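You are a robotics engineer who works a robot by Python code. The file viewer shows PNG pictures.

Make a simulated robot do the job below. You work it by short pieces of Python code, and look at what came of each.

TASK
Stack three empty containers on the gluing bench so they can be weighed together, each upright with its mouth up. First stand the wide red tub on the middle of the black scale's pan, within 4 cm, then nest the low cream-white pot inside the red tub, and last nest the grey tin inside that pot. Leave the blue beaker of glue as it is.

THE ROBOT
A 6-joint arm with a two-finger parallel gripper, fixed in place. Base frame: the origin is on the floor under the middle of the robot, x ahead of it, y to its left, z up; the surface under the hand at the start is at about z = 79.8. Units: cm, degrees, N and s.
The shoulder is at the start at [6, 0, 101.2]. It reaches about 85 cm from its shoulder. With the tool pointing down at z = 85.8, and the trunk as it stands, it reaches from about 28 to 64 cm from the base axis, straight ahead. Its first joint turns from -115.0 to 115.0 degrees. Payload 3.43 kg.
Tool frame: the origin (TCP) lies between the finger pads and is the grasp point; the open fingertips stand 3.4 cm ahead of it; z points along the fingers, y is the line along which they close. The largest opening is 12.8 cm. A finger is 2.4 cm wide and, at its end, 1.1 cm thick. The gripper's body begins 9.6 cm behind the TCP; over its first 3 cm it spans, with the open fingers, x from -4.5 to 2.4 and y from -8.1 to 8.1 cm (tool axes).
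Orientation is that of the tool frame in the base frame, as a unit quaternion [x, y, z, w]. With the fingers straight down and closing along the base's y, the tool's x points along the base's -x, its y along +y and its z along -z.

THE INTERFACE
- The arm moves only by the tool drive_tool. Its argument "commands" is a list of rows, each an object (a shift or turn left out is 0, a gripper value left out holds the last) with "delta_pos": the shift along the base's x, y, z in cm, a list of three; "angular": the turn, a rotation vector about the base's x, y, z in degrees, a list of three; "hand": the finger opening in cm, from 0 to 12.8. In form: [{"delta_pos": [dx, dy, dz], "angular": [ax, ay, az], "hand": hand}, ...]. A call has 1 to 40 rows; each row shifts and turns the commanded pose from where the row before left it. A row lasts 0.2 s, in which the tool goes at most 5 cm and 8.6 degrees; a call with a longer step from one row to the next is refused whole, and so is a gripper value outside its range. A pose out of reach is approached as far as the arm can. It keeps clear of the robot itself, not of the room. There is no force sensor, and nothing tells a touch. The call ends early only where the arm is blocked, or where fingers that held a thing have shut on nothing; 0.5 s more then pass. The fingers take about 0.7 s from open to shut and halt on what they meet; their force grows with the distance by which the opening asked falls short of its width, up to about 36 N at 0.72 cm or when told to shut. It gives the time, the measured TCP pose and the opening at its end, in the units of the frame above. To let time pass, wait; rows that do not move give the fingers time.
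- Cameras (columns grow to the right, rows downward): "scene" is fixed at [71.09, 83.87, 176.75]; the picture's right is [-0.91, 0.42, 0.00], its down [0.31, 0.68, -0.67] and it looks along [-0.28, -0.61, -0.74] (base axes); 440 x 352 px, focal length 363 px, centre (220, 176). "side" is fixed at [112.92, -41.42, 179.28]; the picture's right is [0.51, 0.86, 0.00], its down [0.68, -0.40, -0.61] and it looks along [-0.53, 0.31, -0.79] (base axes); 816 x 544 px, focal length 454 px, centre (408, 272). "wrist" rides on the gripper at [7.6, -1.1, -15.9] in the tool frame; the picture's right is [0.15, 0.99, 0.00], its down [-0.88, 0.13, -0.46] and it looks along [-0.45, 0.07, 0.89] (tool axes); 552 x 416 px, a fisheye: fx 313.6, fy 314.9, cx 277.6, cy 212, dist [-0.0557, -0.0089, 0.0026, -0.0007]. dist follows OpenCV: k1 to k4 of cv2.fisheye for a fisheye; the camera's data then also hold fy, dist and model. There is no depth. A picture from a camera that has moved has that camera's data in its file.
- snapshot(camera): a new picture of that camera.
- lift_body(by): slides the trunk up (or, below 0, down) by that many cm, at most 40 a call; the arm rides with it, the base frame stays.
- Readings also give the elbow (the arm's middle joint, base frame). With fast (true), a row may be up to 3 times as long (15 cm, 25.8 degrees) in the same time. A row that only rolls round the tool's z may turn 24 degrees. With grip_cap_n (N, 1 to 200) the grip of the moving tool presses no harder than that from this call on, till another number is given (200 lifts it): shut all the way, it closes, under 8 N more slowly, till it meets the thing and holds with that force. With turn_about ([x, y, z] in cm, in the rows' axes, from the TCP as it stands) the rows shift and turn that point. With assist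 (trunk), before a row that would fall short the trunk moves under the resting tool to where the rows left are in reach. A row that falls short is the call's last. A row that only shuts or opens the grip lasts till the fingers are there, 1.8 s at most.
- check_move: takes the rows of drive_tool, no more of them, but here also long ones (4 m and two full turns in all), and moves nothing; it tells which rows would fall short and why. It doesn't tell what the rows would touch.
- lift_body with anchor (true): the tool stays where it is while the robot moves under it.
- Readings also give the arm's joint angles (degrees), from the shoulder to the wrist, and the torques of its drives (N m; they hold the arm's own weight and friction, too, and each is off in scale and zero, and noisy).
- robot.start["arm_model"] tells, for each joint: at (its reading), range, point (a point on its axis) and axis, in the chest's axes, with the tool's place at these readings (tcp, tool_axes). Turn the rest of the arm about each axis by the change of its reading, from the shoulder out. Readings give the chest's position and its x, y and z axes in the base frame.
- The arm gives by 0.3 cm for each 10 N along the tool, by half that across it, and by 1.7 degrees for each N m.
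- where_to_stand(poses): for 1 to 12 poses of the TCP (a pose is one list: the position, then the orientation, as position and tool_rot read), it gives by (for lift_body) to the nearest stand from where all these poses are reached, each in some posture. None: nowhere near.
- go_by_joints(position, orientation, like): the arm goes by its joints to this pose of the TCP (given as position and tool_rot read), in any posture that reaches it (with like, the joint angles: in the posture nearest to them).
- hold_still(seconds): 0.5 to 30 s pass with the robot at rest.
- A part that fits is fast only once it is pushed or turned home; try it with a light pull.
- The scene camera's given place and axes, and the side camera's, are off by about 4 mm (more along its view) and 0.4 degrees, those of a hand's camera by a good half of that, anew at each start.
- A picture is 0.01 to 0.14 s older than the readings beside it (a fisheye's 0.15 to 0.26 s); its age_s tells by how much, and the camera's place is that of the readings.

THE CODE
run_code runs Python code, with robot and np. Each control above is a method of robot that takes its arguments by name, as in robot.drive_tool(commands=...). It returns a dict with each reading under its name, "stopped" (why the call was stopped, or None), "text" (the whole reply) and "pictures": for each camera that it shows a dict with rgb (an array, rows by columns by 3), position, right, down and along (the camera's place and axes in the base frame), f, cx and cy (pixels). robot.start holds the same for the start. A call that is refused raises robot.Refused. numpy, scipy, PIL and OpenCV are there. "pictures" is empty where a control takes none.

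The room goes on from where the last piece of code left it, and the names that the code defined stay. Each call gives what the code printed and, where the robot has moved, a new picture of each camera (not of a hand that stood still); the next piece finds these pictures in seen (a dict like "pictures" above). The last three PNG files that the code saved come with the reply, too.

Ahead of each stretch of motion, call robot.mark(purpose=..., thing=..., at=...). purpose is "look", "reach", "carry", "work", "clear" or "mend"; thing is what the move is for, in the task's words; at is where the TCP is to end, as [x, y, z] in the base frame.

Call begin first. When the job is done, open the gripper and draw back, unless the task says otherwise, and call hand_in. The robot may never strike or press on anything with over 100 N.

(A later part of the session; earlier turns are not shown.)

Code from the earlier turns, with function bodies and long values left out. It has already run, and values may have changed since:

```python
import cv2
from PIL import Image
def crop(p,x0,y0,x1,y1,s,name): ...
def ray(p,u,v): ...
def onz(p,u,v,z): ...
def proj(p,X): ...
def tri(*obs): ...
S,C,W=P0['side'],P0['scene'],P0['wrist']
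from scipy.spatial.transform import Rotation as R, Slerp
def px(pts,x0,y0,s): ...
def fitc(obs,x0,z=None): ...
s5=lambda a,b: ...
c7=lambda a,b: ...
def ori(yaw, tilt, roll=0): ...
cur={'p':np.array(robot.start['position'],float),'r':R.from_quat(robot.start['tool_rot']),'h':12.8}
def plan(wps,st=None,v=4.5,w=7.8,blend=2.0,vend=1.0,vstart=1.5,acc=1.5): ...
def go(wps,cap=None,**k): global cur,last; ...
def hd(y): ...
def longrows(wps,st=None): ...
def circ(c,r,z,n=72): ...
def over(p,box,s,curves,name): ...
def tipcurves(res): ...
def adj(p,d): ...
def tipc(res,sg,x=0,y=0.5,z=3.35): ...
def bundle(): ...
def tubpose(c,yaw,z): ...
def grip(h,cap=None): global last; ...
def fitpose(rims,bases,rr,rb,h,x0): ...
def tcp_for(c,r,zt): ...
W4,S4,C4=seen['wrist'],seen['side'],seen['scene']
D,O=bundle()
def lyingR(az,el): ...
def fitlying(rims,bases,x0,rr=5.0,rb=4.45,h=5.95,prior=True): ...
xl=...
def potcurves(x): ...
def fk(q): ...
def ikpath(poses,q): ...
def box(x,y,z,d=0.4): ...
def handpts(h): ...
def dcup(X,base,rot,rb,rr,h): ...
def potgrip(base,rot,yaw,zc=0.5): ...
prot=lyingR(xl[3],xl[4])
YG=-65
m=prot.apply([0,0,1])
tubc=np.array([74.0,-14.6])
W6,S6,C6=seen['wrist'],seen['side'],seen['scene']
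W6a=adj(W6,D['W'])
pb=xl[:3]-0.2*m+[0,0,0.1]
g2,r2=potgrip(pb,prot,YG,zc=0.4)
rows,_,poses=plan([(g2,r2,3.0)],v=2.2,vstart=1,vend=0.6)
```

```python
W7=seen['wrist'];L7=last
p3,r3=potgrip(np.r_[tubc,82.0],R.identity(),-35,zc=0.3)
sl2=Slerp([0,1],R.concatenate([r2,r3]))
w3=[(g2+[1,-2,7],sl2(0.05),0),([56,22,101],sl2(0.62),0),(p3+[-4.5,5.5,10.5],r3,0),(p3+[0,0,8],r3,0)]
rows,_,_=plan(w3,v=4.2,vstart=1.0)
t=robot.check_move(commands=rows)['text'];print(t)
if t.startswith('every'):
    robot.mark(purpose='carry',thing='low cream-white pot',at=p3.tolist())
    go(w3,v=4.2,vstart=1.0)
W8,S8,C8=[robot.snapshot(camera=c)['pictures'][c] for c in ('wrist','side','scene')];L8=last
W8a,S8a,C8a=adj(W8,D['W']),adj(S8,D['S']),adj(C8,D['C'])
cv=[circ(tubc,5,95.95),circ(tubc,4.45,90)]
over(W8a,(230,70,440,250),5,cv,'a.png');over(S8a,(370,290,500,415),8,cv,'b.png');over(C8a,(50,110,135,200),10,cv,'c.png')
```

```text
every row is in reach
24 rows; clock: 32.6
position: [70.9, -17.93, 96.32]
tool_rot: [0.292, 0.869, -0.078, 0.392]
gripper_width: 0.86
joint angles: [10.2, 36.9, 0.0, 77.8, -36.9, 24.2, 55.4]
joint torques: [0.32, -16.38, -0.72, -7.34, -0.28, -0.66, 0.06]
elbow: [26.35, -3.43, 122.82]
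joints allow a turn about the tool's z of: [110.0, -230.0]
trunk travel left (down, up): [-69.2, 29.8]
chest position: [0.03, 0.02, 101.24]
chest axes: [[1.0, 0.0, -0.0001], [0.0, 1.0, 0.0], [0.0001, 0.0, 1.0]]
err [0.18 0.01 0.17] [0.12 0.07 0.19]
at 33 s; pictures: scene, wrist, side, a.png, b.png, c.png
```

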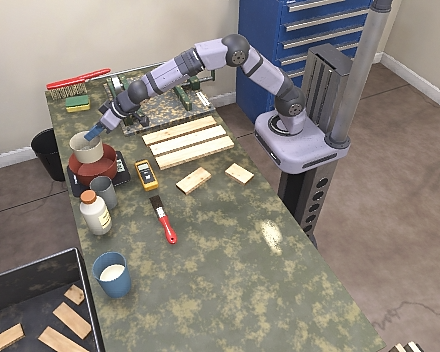

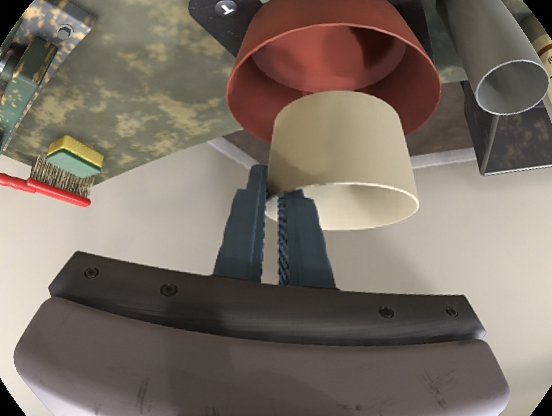

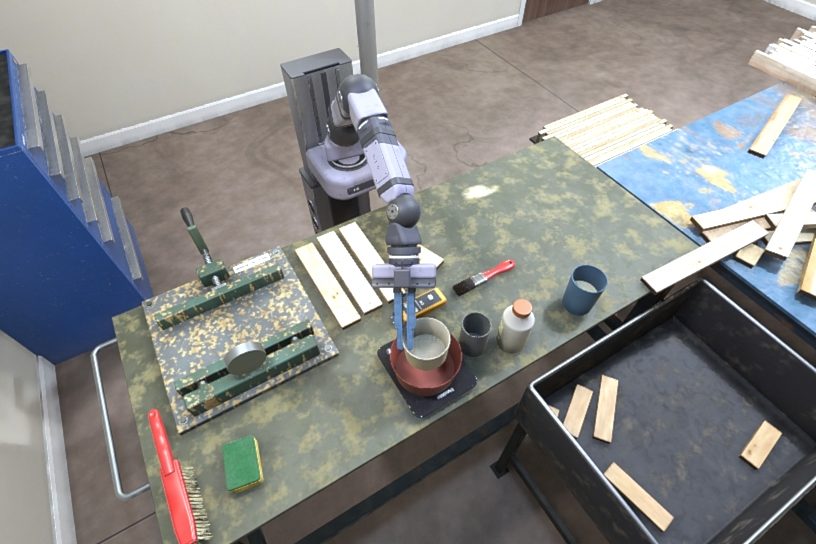

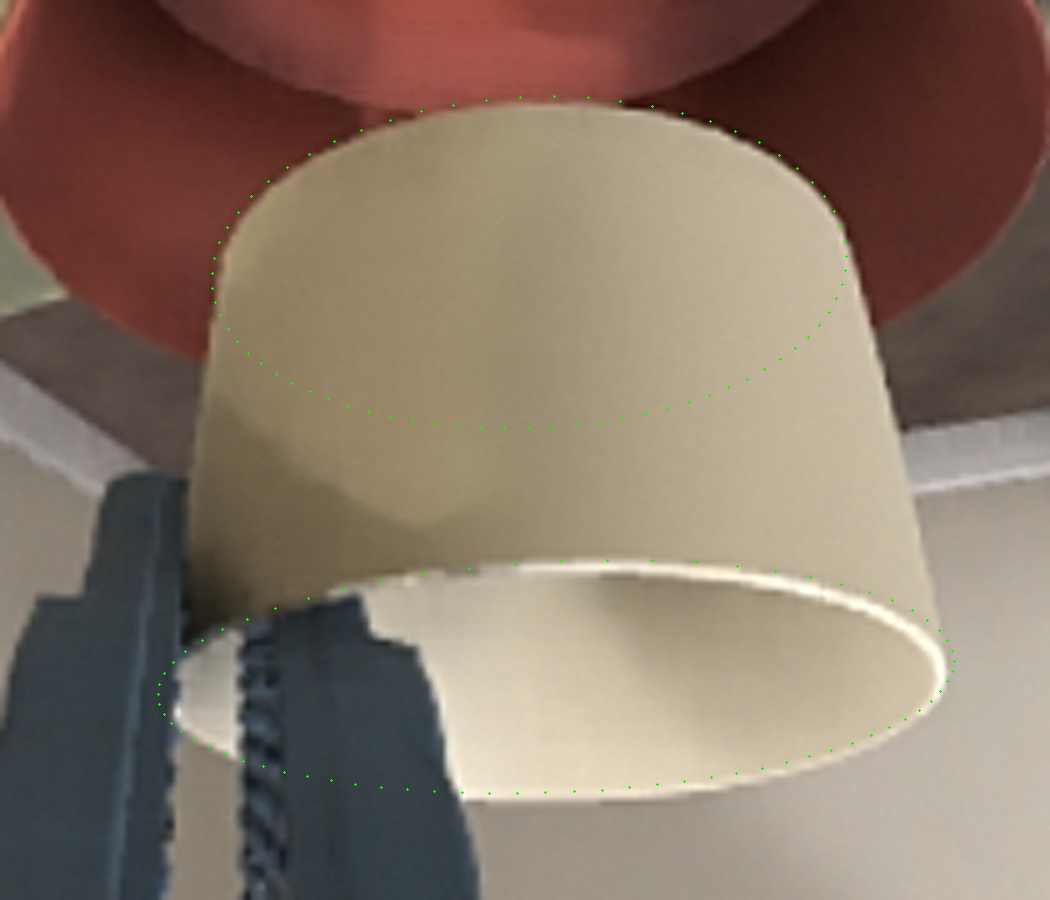

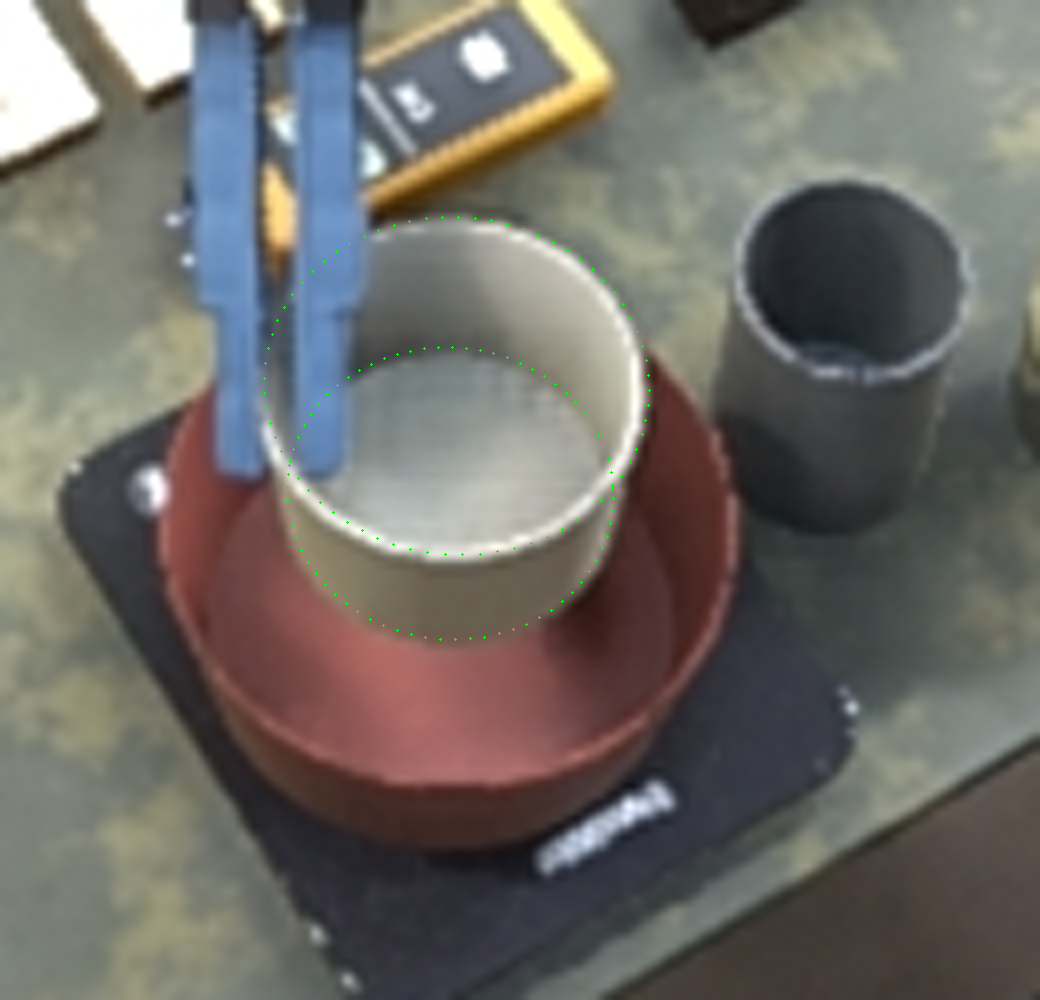

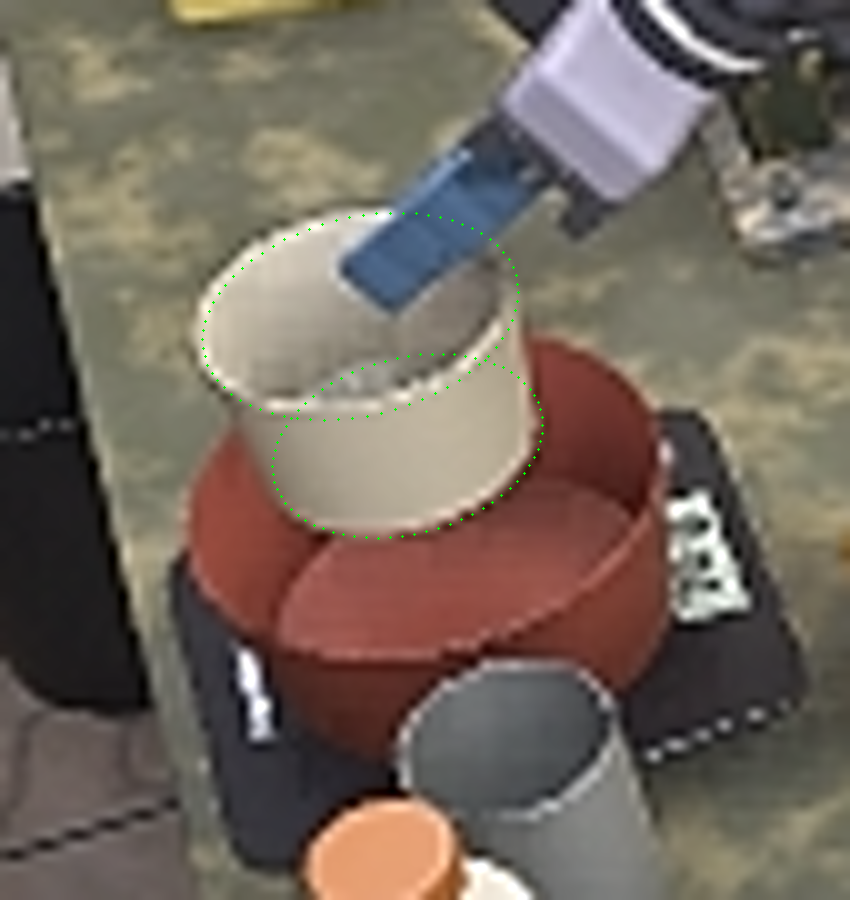

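```python
tin=O['tin'][:2]
over(W8a,(210,0,552,170),3,[circ(tubc,7.97,88.37),circ(tubc,6.7,82.0),circ(tin,3.43,89.1),circ(tin,3.37,79.8)],'a.png')
over(W8a,(420,0,552,130),7,[circ(tin,3.43,89.1),circ(tin,3.37,79.8)],'b.png')
for off in (0,0.4,0.7):
    for h in (0.86,1.7,2.2):
        X=p3+off*hd(45)+r3.apply(handpts(h));print(off,h,dcup(X,np.r_[tubc,81.72],R.identity(),6.9,7.97,6.65).round(2))
```

```text
0 0.86 0.12
0 1.7 -0.08
0 2.2 -0.07
0.4 0.86 0.45
0.4 1.7 0.12
0.4 2.2 -0.09
0.7 0.86 0.71
0.7 1.7 0.36
0.7 2.2 0.18
at 33 s; pictures: a.png, b.png
```

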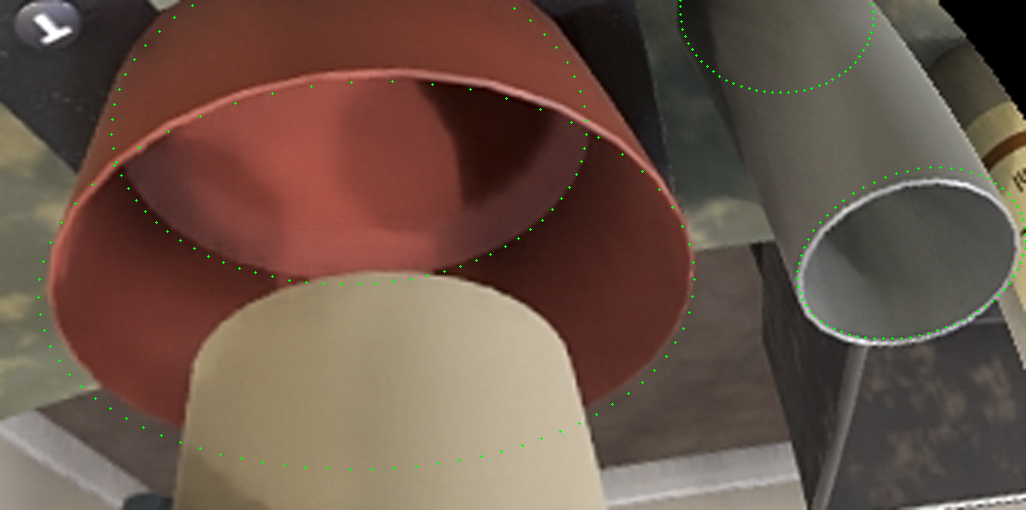

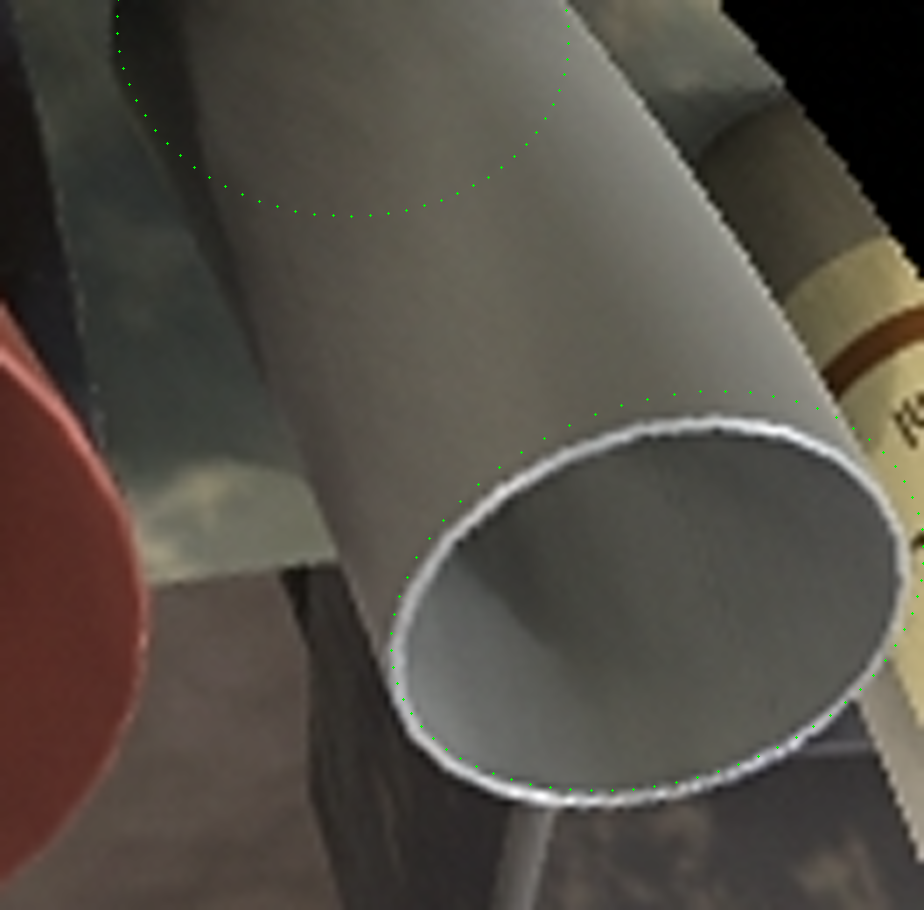

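```python
p3b=p3+0.8*hd(50)+[0,0,-0.1]
robot.mark(purpose='carry',thing='low cream-white pot',at=p3b.tolist())
go([(p3b+[0,0,4.5],r3,0),(p3b,r3,0)],v=2.0,vstart=1,vend=0.4,blend=1)
W9,S9,C9=[robot.snapshot(camera=c)['pictures'][c] for c in ('wrist','side','scene')];L9=last
crop(S9,370,290,500,415,8,'b.png')
```

```text
6 rows; clock: 34.1
position: [71.3, -17.07, 88.22]
tool_rot: [0.292, 0.868, -0.078, 0.393]
gripper_width: 0.87
joint angles: [9.2, 44.3, 0.0, 81.2, -59.7, 17.4, 80.1]
joint torques: [0.47, -16.03, -0.54, -6.43, -0.14, -0.28, 0.09]
elbow: [29.38, -3.88, 119.9]
joints allow a turn about the tool's z of: [90.0, -250.0]
trunk travel left (down, up): [-69.2, 29.8]
chest position: [0.03, 0.02, 101.24]
chest axes: [[1.0, 0.0, 0.0], [0.0, 1.0, 0.0], [0.0, 0.0, 1.0]]
err [0.07 0.26 0.17] [ 0.07 -0.08  0.16]
at 34 s; pictures: scene, wrist, side, b.png
```

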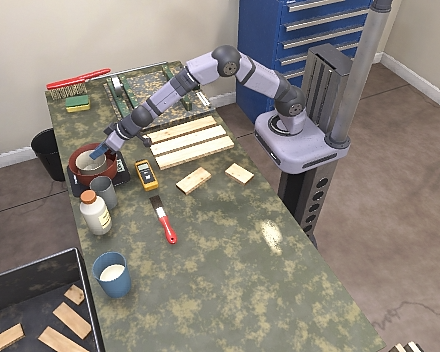

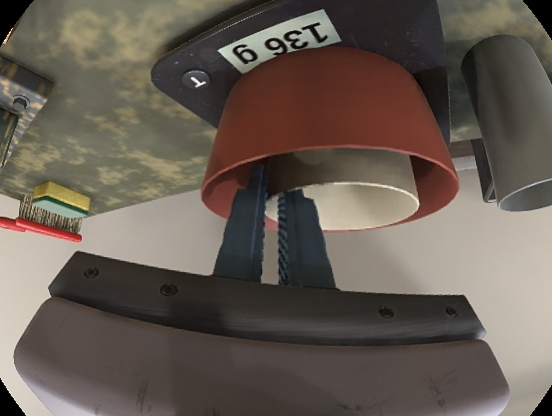

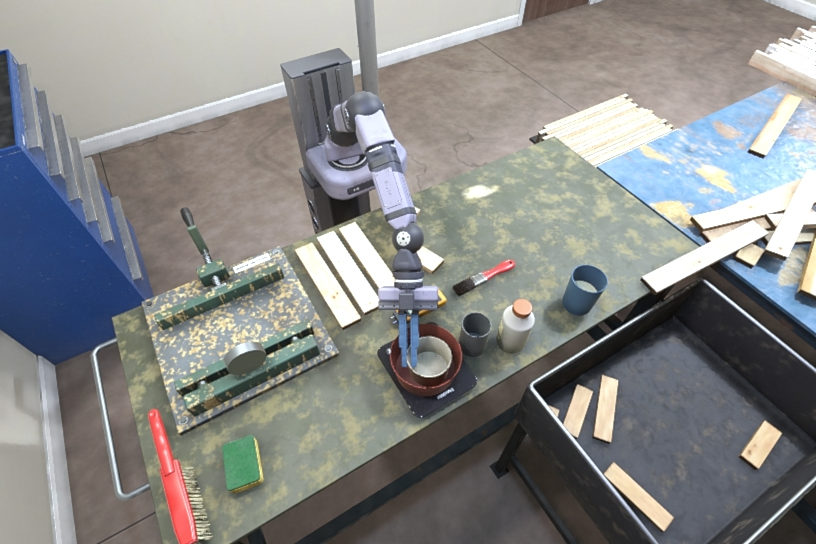

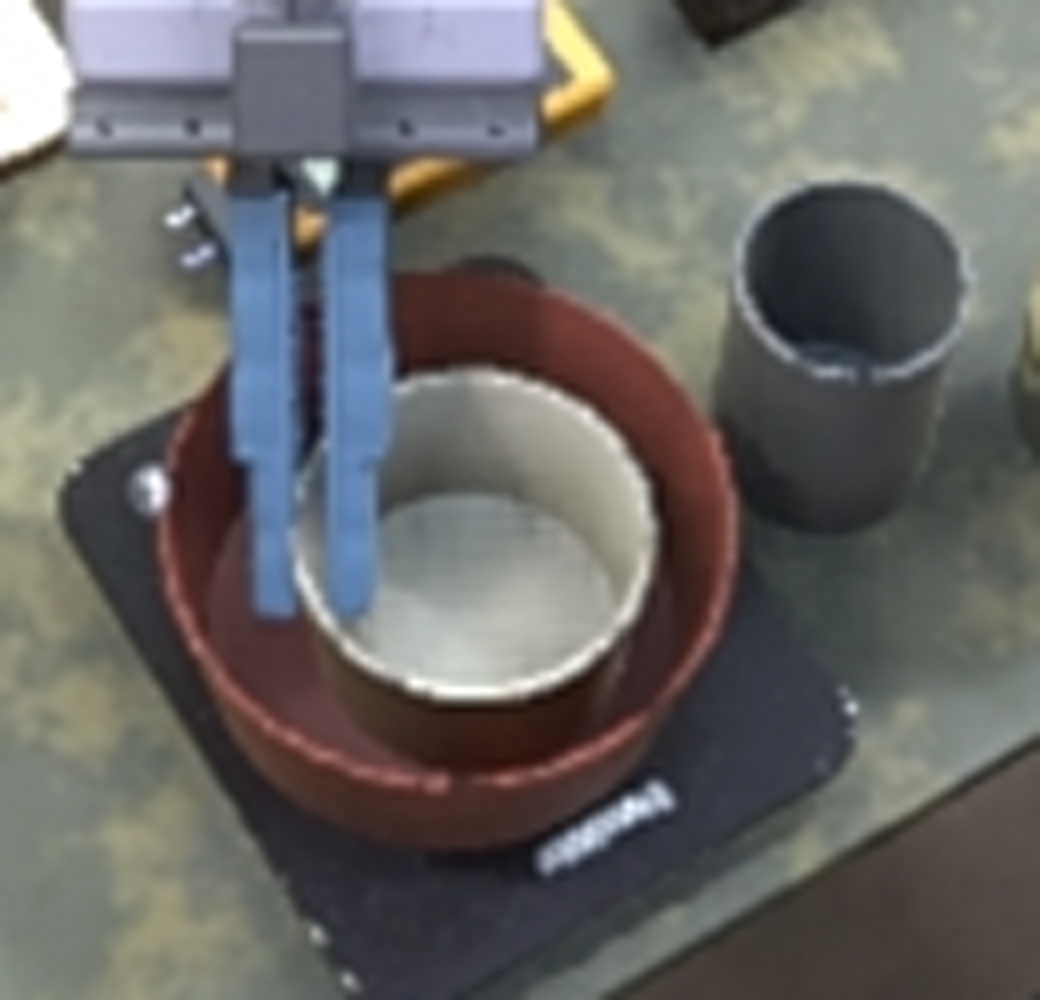

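```python
ims=[cv2.resize(p['rgb'][153:178,108:131],None,fx=16,fy=16,interpolation=cv2.INTER_CUBIC) for p in (C,C4,C6,C9)]
Image.fromarray(np.concatenate(ims,1)).save('a.png')
W9a=adj(W9,D['W'])
over(W9a,(440,20,552,225),5,[circ(tin,3.43,89.1),circ(tin,3.37,79.8)],'b.png')
```

```text
at 34 s; pictures: a.png, b.png
```

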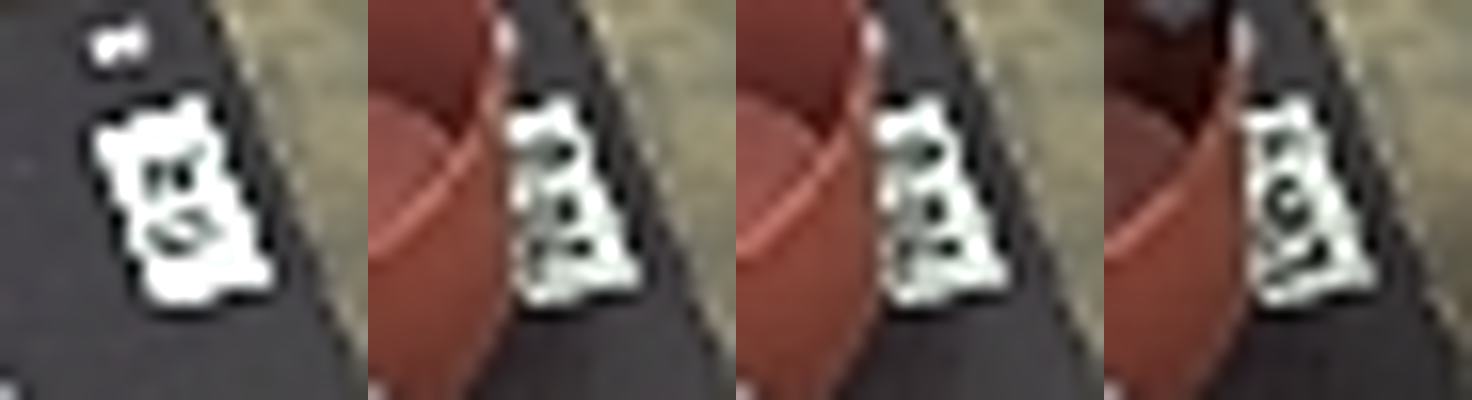

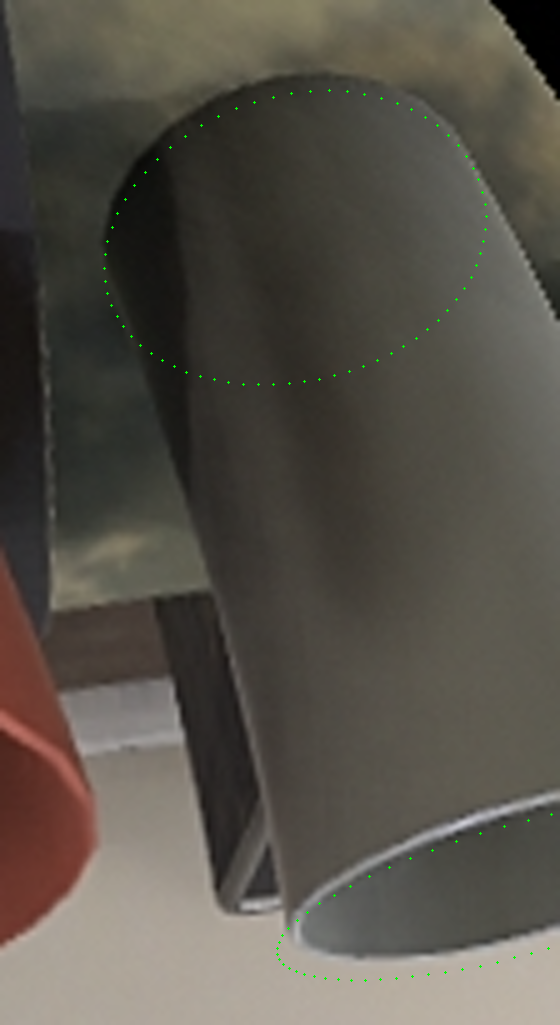

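```python
tin=np.array([73.7,-0.8]);potc=np.array([74.7,-13.9]);I=R.identity()
def tingrip(base,yaw,zc=0.6):
    rl=ori(yaw,39,0)
    return np.array(base)+[0,0,9.35]+2.8*hd(yaw+90)-0.55*hd(yaw)-rl.apply([0,0,zc]),rl
g4,r4=tingrip(np.r_[tin,79.8],25)
pre4=g4+[0,0,5]-2.0*hd(25)
def clears(p,r,h):
    X=p+r.apply(handpts(h))
    return [round(float(v),2) for v in (dcup(X,np.r_[tubc,81.72],I,6.9,7.97,6.65),dcup(X,np.r_[potc,82],I,4.45,5,5.95),dcup(X,np.r_[tin,79.8],I,3.35,3.35,9.35),dcup(X,np.r_[77.7,8.1,79.8],I,3.55,3.55,15.4))]
st=dict(cur);st['h']=2.0
wps=[(cur['p']+[0,0,5.5]-2*hd(-35),ori(-33,46,5.3),2.0),(cur['p']+[-1.5,4,7],ori(-22,43,4),2.2),(pre4,r4,3.2)]
rows,e4,poses=plan(wps,st=st,blend=1.0,vstart=1.0)
Q=ikpath(poses,L9['joint angles'])
for (p,r),q,row in zip(poses,Q,rows): print(p.round(1),q.round(0),clears(p,r,row['hand']))
print([clears(g4+(pre4-g4)*f,r4,3.2) for f in (0.6,0.3,0)])
p5,r5=tingrip(np.r_[potc,82.25],12)
print(robot.check_move(commands=rows)['text'],robot.check_move(commands=longrows(wps+[(g4,r4),(g4+[0,0,10.5],r4),(p5+[0,0,8],r5),(p5,r5)]))['text'])
print(ikpath([(g4,r4),(g4+[0,0,10.5],r4),(p5+[0,0,8],r5),(p5,r5)],Q[-1]).round(0))
```

```text
[ 71.  -17.1  89. ] [  9.  43.   0.  82. -57.  18.  77.] [0.55, 0.58, 6.76, 13.41]
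[ 70.3 -16.6  91.3] [  9.  39.   0.  83. -50.  19.  69.] [2.04, 0.5, 8.95, 13.66]
[ 69.6 -15.5  93.9] [  9.  35.   0.  84. -36.  20.  53.] [3.42, 2.63, 9.91, 14.32]
[ 69.7 -13.6  94.9] [ 10.  34.   0.  83. -18.  20.  30.] [4.93, 3.47, 8.38, 14.57]
[ 69.8 -11.4  95. ] [10. 33.  0. 84. -5. 20. 11.] [4.1, 3.68, 6.15, 14.46]
[69.8 -9.2 94.9] [ 9. 33.  0. 84.  8. 21. -7.] [3.32, 3.57, 4.08, 12.39]
[69.8 -6.9 94.9] [  9.  33.   0.  84.  18.  23. -22.] [3.21, 3.61, 2.68, 9.86]
[69.8 -4.7 94.8] [  9.  34.   0.  83.  26.  27. -35.] [3.01, 4.41, 2.31, 7.53]
[69.8 -2.6 94.7] [  8.  35.   0.  80.  30.  30. -44.] [3.69, 5.77, 2.21, 5.66]
[69.8 -1.  94.7] [  8.  36.   0.  78.  32.  34. -49.] [4.77, 7.04, 2.14, 4.53]
[69.9 -0.  94.6] [  7.  37.   0.  77.  33.  36. -52.] [5.63, 7.96, 2.34, 3.96]
[69.9  0.5 94.6] [  7.  37.   0.  76.  34.  37. -54.] [6.08, 8.43, 2.36, 3.74]
[[5.64, 8.04, 1.15, 2.95], [5.0, 7.36, 1.05, 2.36], [4.47, 6.92, 0.64, 1.76]]
every row is in reach every row is in reach
[[  6.  44.   0.  74.  37.  33. -57.]
 [  6.  39.   0.  63.  26.  47. -44.]
 [ 16.  44.   0.  53.  23.  49. -38.]
 [ 16.  47.   0.  63.  29.  38. -46.]]
at 34 s; pictures: scene, wrist, side
```

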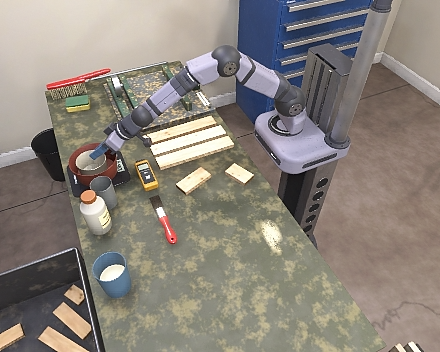

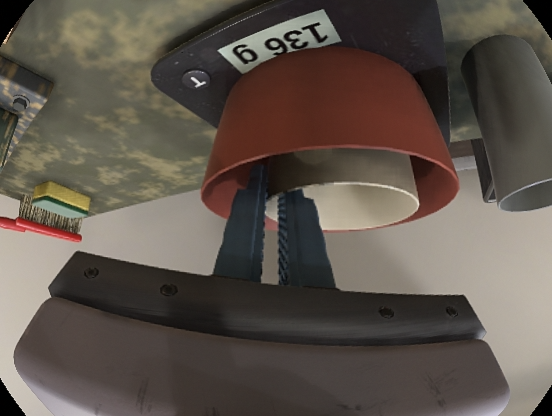

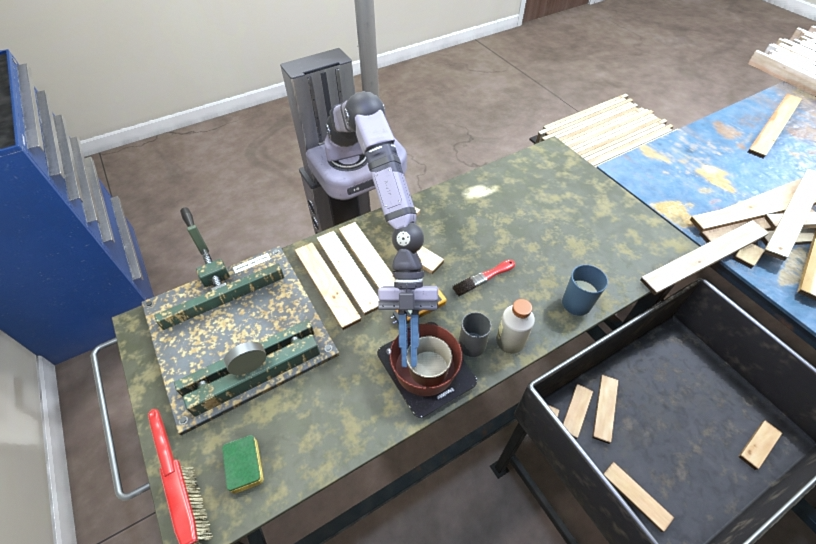

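```python
robot.mark(purpose='clear',thing='low cream-white pot',at=list(map(float,wps[0][0])))
grip(2.0)
robot.mark(purpose='reach',thing='grey tin',at=g4.tolist())
go(wps,blend=1.0,vstart=1.0,w=7)
WA,SA,CA=[robot.snapshot(camera=c)['pictures'][c] for c in ('wrist','side','scene')];LA=last
WAa,SAa,CAa=adj(WA,D['W']),adj(SA,D['S']),adj(CA,D['C'])
cv=[circ(tin,3.35,89.15),circ(tin,3.35,79.8),circ(potc,5,87.95),circ(tubc,7.97,88.37)]
over(WAa,(0,0,380,240),3,cv,'a.png');over(SAa,(370,280,520,415),7,cv+tipcurves(LA),'b.png')
```

```text
clock: 34.6
position: [71.28, -17.06, 88.21]
tool_rot: [0.291, 0.869, -0.078, 0.394]
gripper_width: 1.98
joint angles: [9.2, 44.3, 0.0, 81.3, -59.7, 17.4, 80.2]
joint torques: [0.56, -16.98, -0.83, -6.97, -0.04, -0.22, -0.04]
elbow: [29.38, -3.88, 119.9]
joints allow a turn about the tool's z of: [90.0, -250.0]
trunk travel left (down, up): [-69.2, 29.8]
chest position: [0.03, 0.02, 101.24]
chest axes: [[1.0, 0.0, 0.0], [0.0, 1.0, 0.0], [0.0, 0.0, 1.0]]
13 rows; clock: 37.6
position: [69.92, 0.71, 94.58]
tool_rot: [-0.204, 0.92, 0.073, 0.326]
gripper_width: 3.17
joint angles: [7.0, 37.1, 0.0, 76.0, 33.6, 37.2, -53.8]
joint torques: [0.54, -15.68, -0.66, -7.47, 0.63, -0.5, -0.02]
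elbow: [26.74, -2.35, 122.65]
joints allow a turn about the tool's z of: [220.0, -120.0]
trunk travel left (down, up): [-69.2, 29.8]
chest position: [0.03, 0.02, 101.24]
chest axes: [[1.0, 0.0, 0.0], [0.0, 1.0, 0.0], [0.0, 0.0, 1.0]]
err [ 0.06  0.21 -0.04] [ 0.09 -0.    0.03]
at 38 s; pictures: scene, wrist, side, a.png, b.png
```

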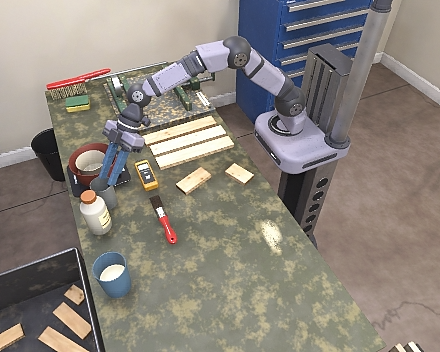

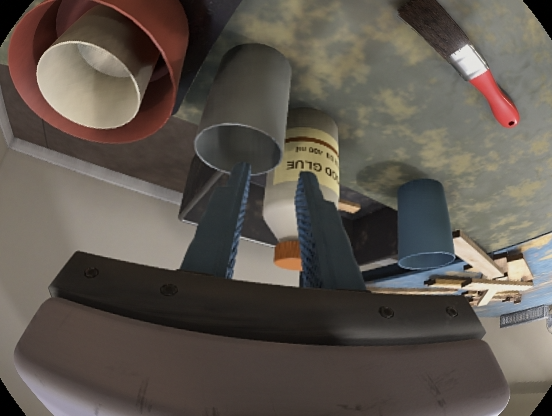

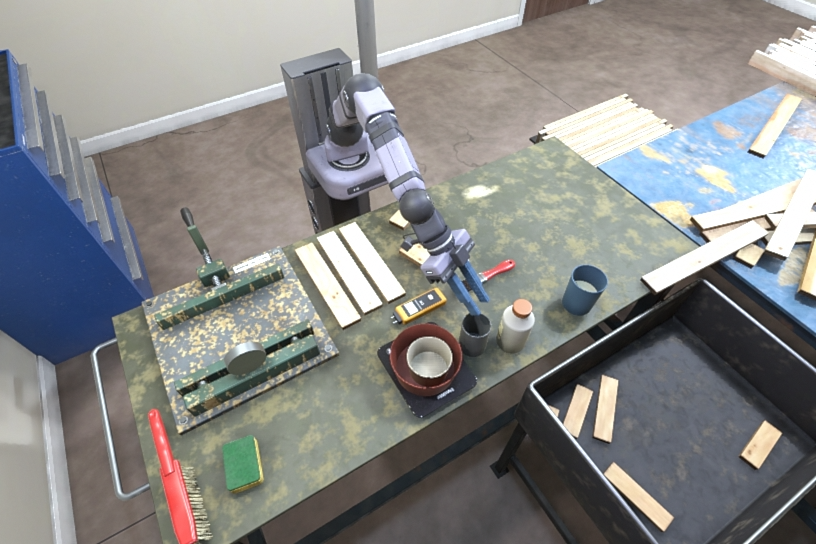

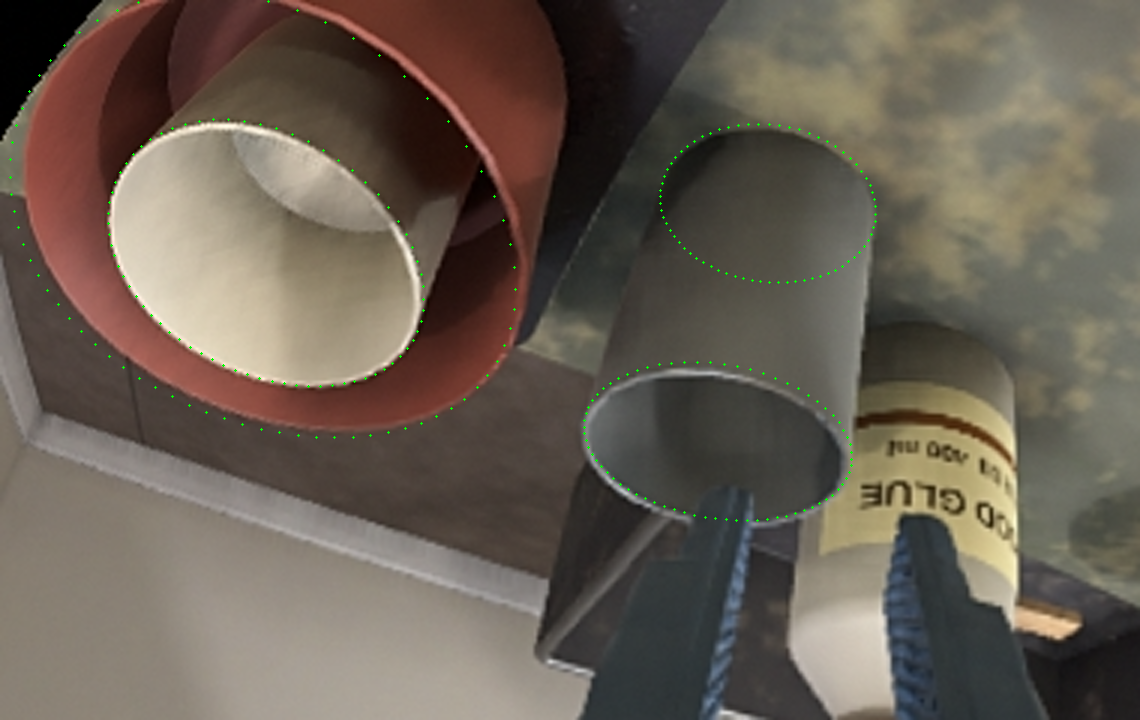

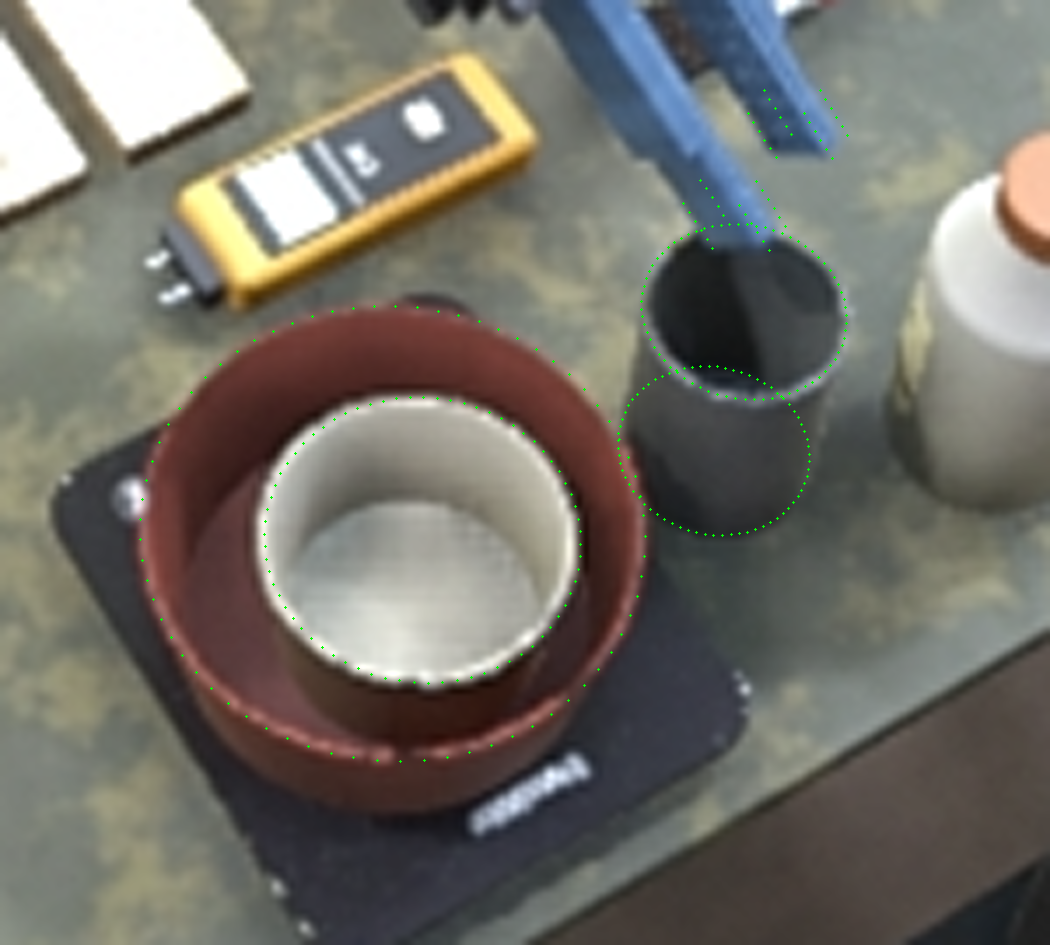

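```python
tin=np.array([73.85,-0.75])
g4,r4=tingrip(np.r_[tin,79.8],25); g4=g4-[0.05,0.15,0]
robot.mark(purpose='reach',thing='grey tin',at=g4.tolist())
go([(g4,r4,3.2)],v=2.0,vstart=1,vend=0.6)
if last['stopped'] is None and np.linalg.norm(np.array(last['position'])-g4)<0.45: grip(0,cap=20)
```

```text
5 rows; clock: 39.1
position: [71.72, 1.45, 89.69]
tool_rot: [-0.204, 0.92, 0.074, 0.325]
gripper_width: 3.17
joint angles: [5.9, 44.5, 0.0, 72.9, 36.4, 33.3, -56.5]
joint torques: [1.07, -16.82, -0.29, -6.78, 0.53, -0.52, -0.05]
elbow: [28.89, -2.32, 120.03]
joints allow a turn about the tool's z of: [230.0, -110.0]
trunk travel left (down, up): [-69.2, 29.8]
chest position: [0.04, 0.03, 101.24]
chest axes: [[1.0, 0.0, -0.0001], [0.0, 1.0, -0.0001], [0.0001, 0.0001, 1.0]]
err [-0.06  0.2   0.07] [0.17 0.12 0.08]
clock: 44.2
position: [71.68, 1.41, 89.73]
tool_rot: [-0.204, 0.92, 0.074, 0.325]
gripper_width: 1.12
joint angles: [5.9, 44.4, 0.0, 72.9, 36.2, 33.3, -56.4]
joint torques: [0.49, -16.87, -0.65, -6.9, 0.48, -0.42, 0.0]
elbow: [28.89, -2.32, 120.03]
joints allow a turn about the tool's z of: [230.0, -110.0]
trunk travel left (down, up): [-69.2, 29.8]
chest position: [0.02, 0.02, 101.24]
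chest axes: [[1.0, 0.0, 0.0001], [0.0, 1.0, 0.0], [-0.0001, 0.0, 1.0]]
at 44 s; pictures: scene, wrist, side
```

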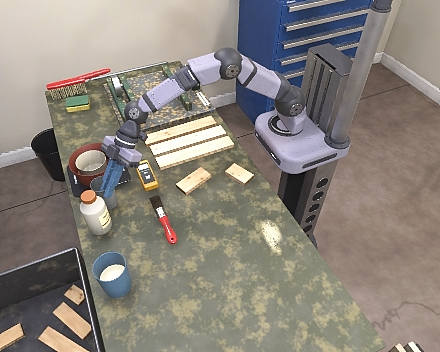

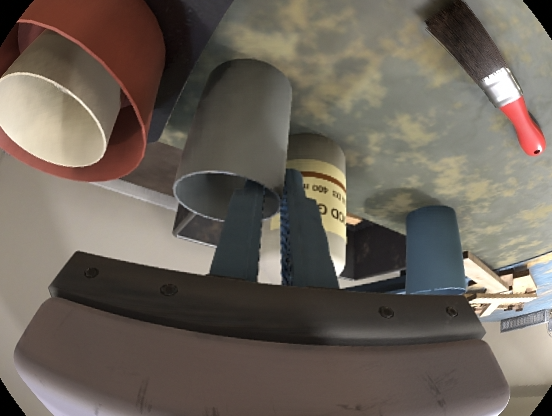

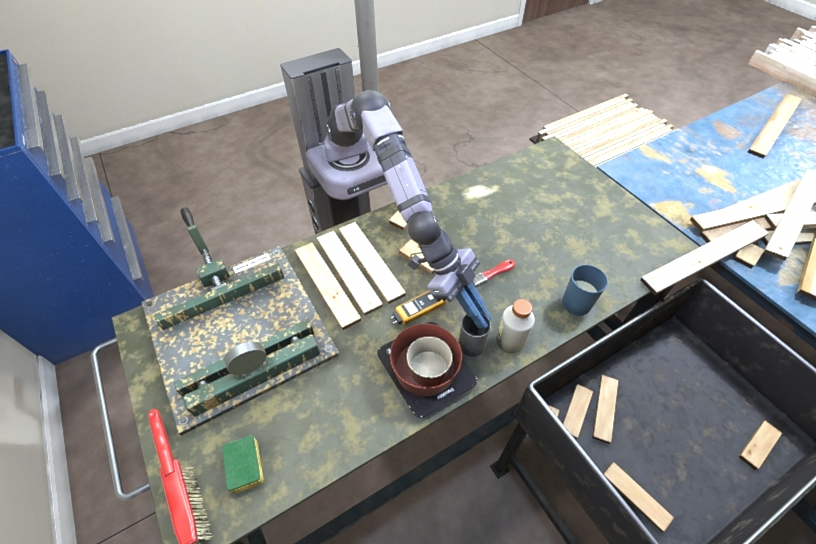

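```python
WB=seen['wrist'];LB=last
p5,r5=tingrip(np.r_[potc,82.25],12)
wps=[(g4+[0,-0.5,11.3],ori(22,39),0),(p5+[0,2,8.7],ori(13,39),0),(p5+[0,0,7.3],r5,0)]
rows,_,poses=plan(wps,v=3.5,blend=1.5,vstart=1,vend=0.7)
off=r4.inv().apply(np.r_[tin,79.8]-g4)
for p,r in poses: print((p+r.apply(off)).round(1))
t=robot.check_move(commands=rows)['text'];print(t)
if t.startswith('every'):
    robot.mark(purpose='carry',thing='grey tin',at=p5.tolist())
    go(wps,v=3.5,blend=1.5,vstart=1,vend=0.7)
WC,SC,CC=[robot.snapshot(camera=c)['pictures'][c] for c in ('wrist','side','scene')];LC=last
WCa,SCa,CCa=adj(WC,D['W']),adj(SC,D['S']),adj(CC,D['C'])
cv=[circ(potc,3.35,89.55),circ(potc,3.35,98.9),circ(potc,5,87.95)]
over(WCa,(110,0,380,240),4,cv,'a.png');over(SCa,(370,290,500,415),7,cv,'b.png');over(CCa,(50,110,135,200),10,cv,'c.png')
```

```text
[73.8 -0.8 80.7]
[73.8 -0.9 83. ]
[73.8 -1.1 86.2]
[73.8 -1.4 89.3]
[73.9 -3.  90.9]
[74.2 -6.1 91. ]
[74.6 -9.3 91. ]
[ 74.8 -11.8  90.6]
[ 74.8 -13.2  89.9]
[ 74.8 -13.8  89.6]
every row is in reach
10 rows; clock: 49.1
position: [73.09, -11.33, 99.5]
tool_rot: [-0.1, 0.937, 0.035, 0.333]
gripper_width: 0.96
joint angles: [15.8, 44.3, 0.0, 54.2, 23.2, 48.3, -38.3]
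joint torques: [-0.04, -18.47, -0.25, -7.92, 0.41, -0.74, 0.07]
elbow: [28.44, -6.47, 119.81]
joints allow a turn about the tool's z of: [210.0, -130.0]
trunk travel left (down, up): [-69.2, 29.8]
chest position: [0.04, 0.03, 101.24]
chest axes: [[1.0, 0.0, -0.0001], [0.0, 1.0, -0.0001], [0.0001, 0.0001, 1.0]]
err [-0.12  0.02  0.13] [-0.03 -0.13  0.16]
at 49 s; pictures: scene, wrist, side, a.png, b.png, c.png
```

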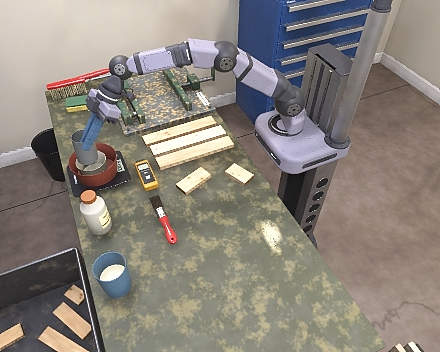

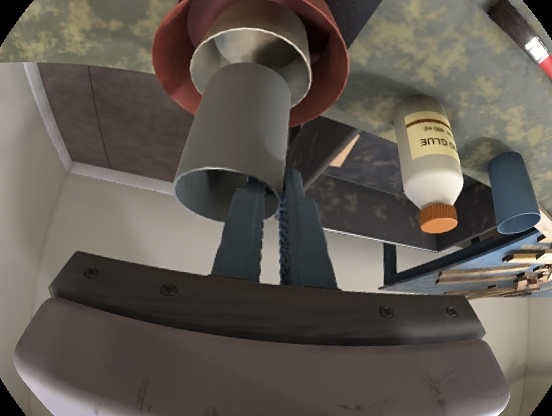

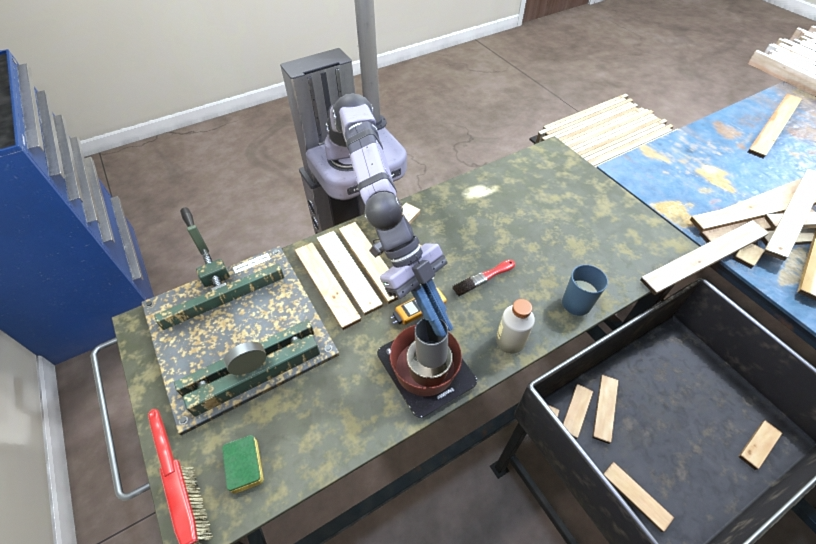

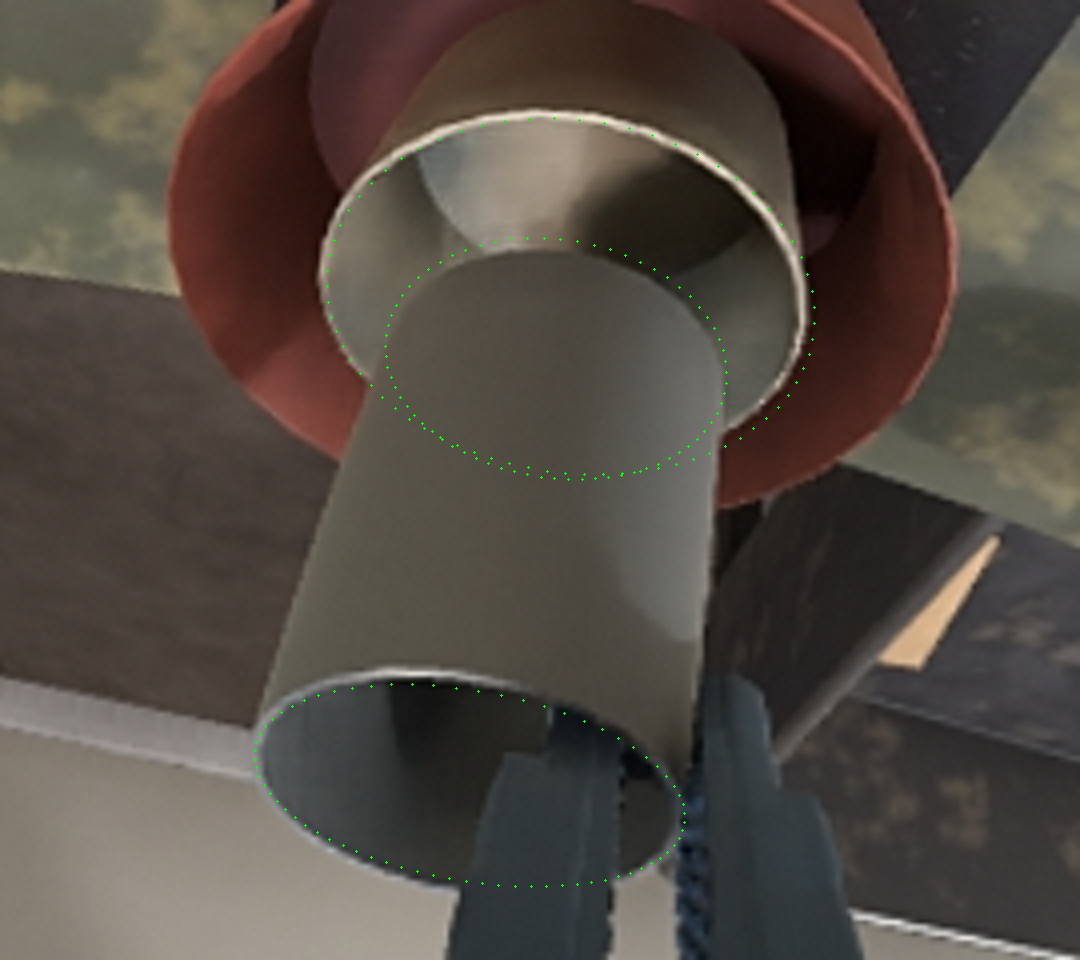

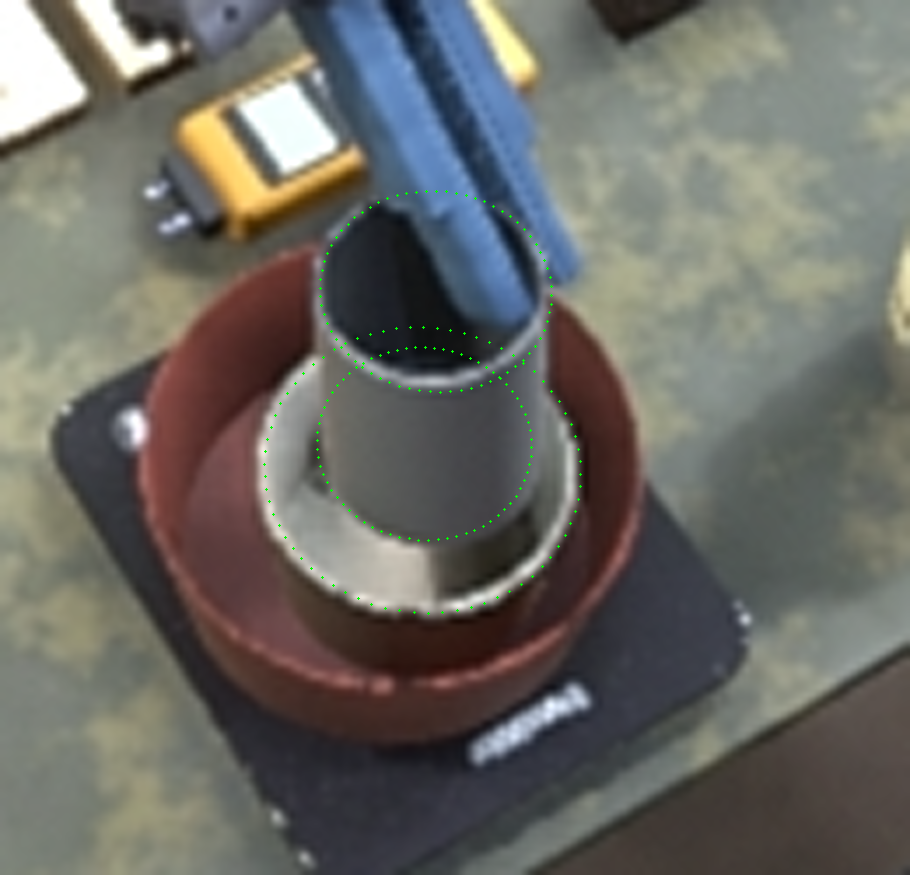

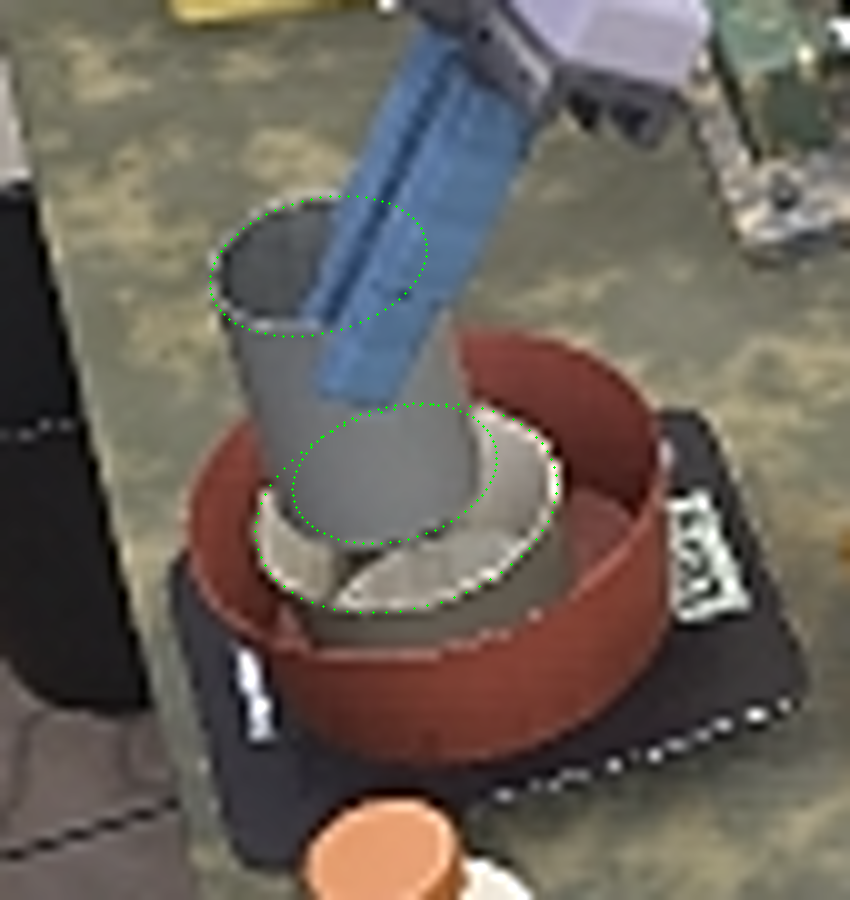

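```python
bnow=np.array([75.15,-13.7,89.4]);dR=R.from_rotvec([-1.0,2.8,0],degrees=True)
rel=dR.apply(cur['p']-bnow);r6=dR*cur['r']
bt=np.array([74.62,-14.0,82.15])
robot.mark(purpose='carry',thing='grey tin',at=(bt+rel).tolist())
go([(bt+rel+[0,0,4],r6,0),(bt+rel,r6,0)],v=2.0,vstart=1,vend=0.4,blend=1)
```

```text
6 rows; clock: 50.7
position: [73.11, -11.39, 92.35]
tool_rot: [-0.1, 0.945, 0.031, 0.309]
gripper_width: 0.95
joint angles: [15.3, 48.8, 0.0, 58.2, 23.5, 42.5, -40.6]
joint torques: [0.6, -17.37, -0.48, -6.93, 0.45, -0.5, 0.07]
elbow: [30.28, -6.59, 118.04]
joints allow a turn about the tool's z of: [210.0, -130.0]
trunk travel left (down, up): [-69.2, 29.8]
chest position: [0.02, 0.02, 101.24]
chest axes: [[1.0, 0.0, 0.0001], [0.0, 1.0, 0.0], [-0.0001, 0.0, 1.0]]
err [-0.06  0.09  0.19] [ 0.24 -0.09  0.01]
at 51 s; pictures: scene, wrist, side
```

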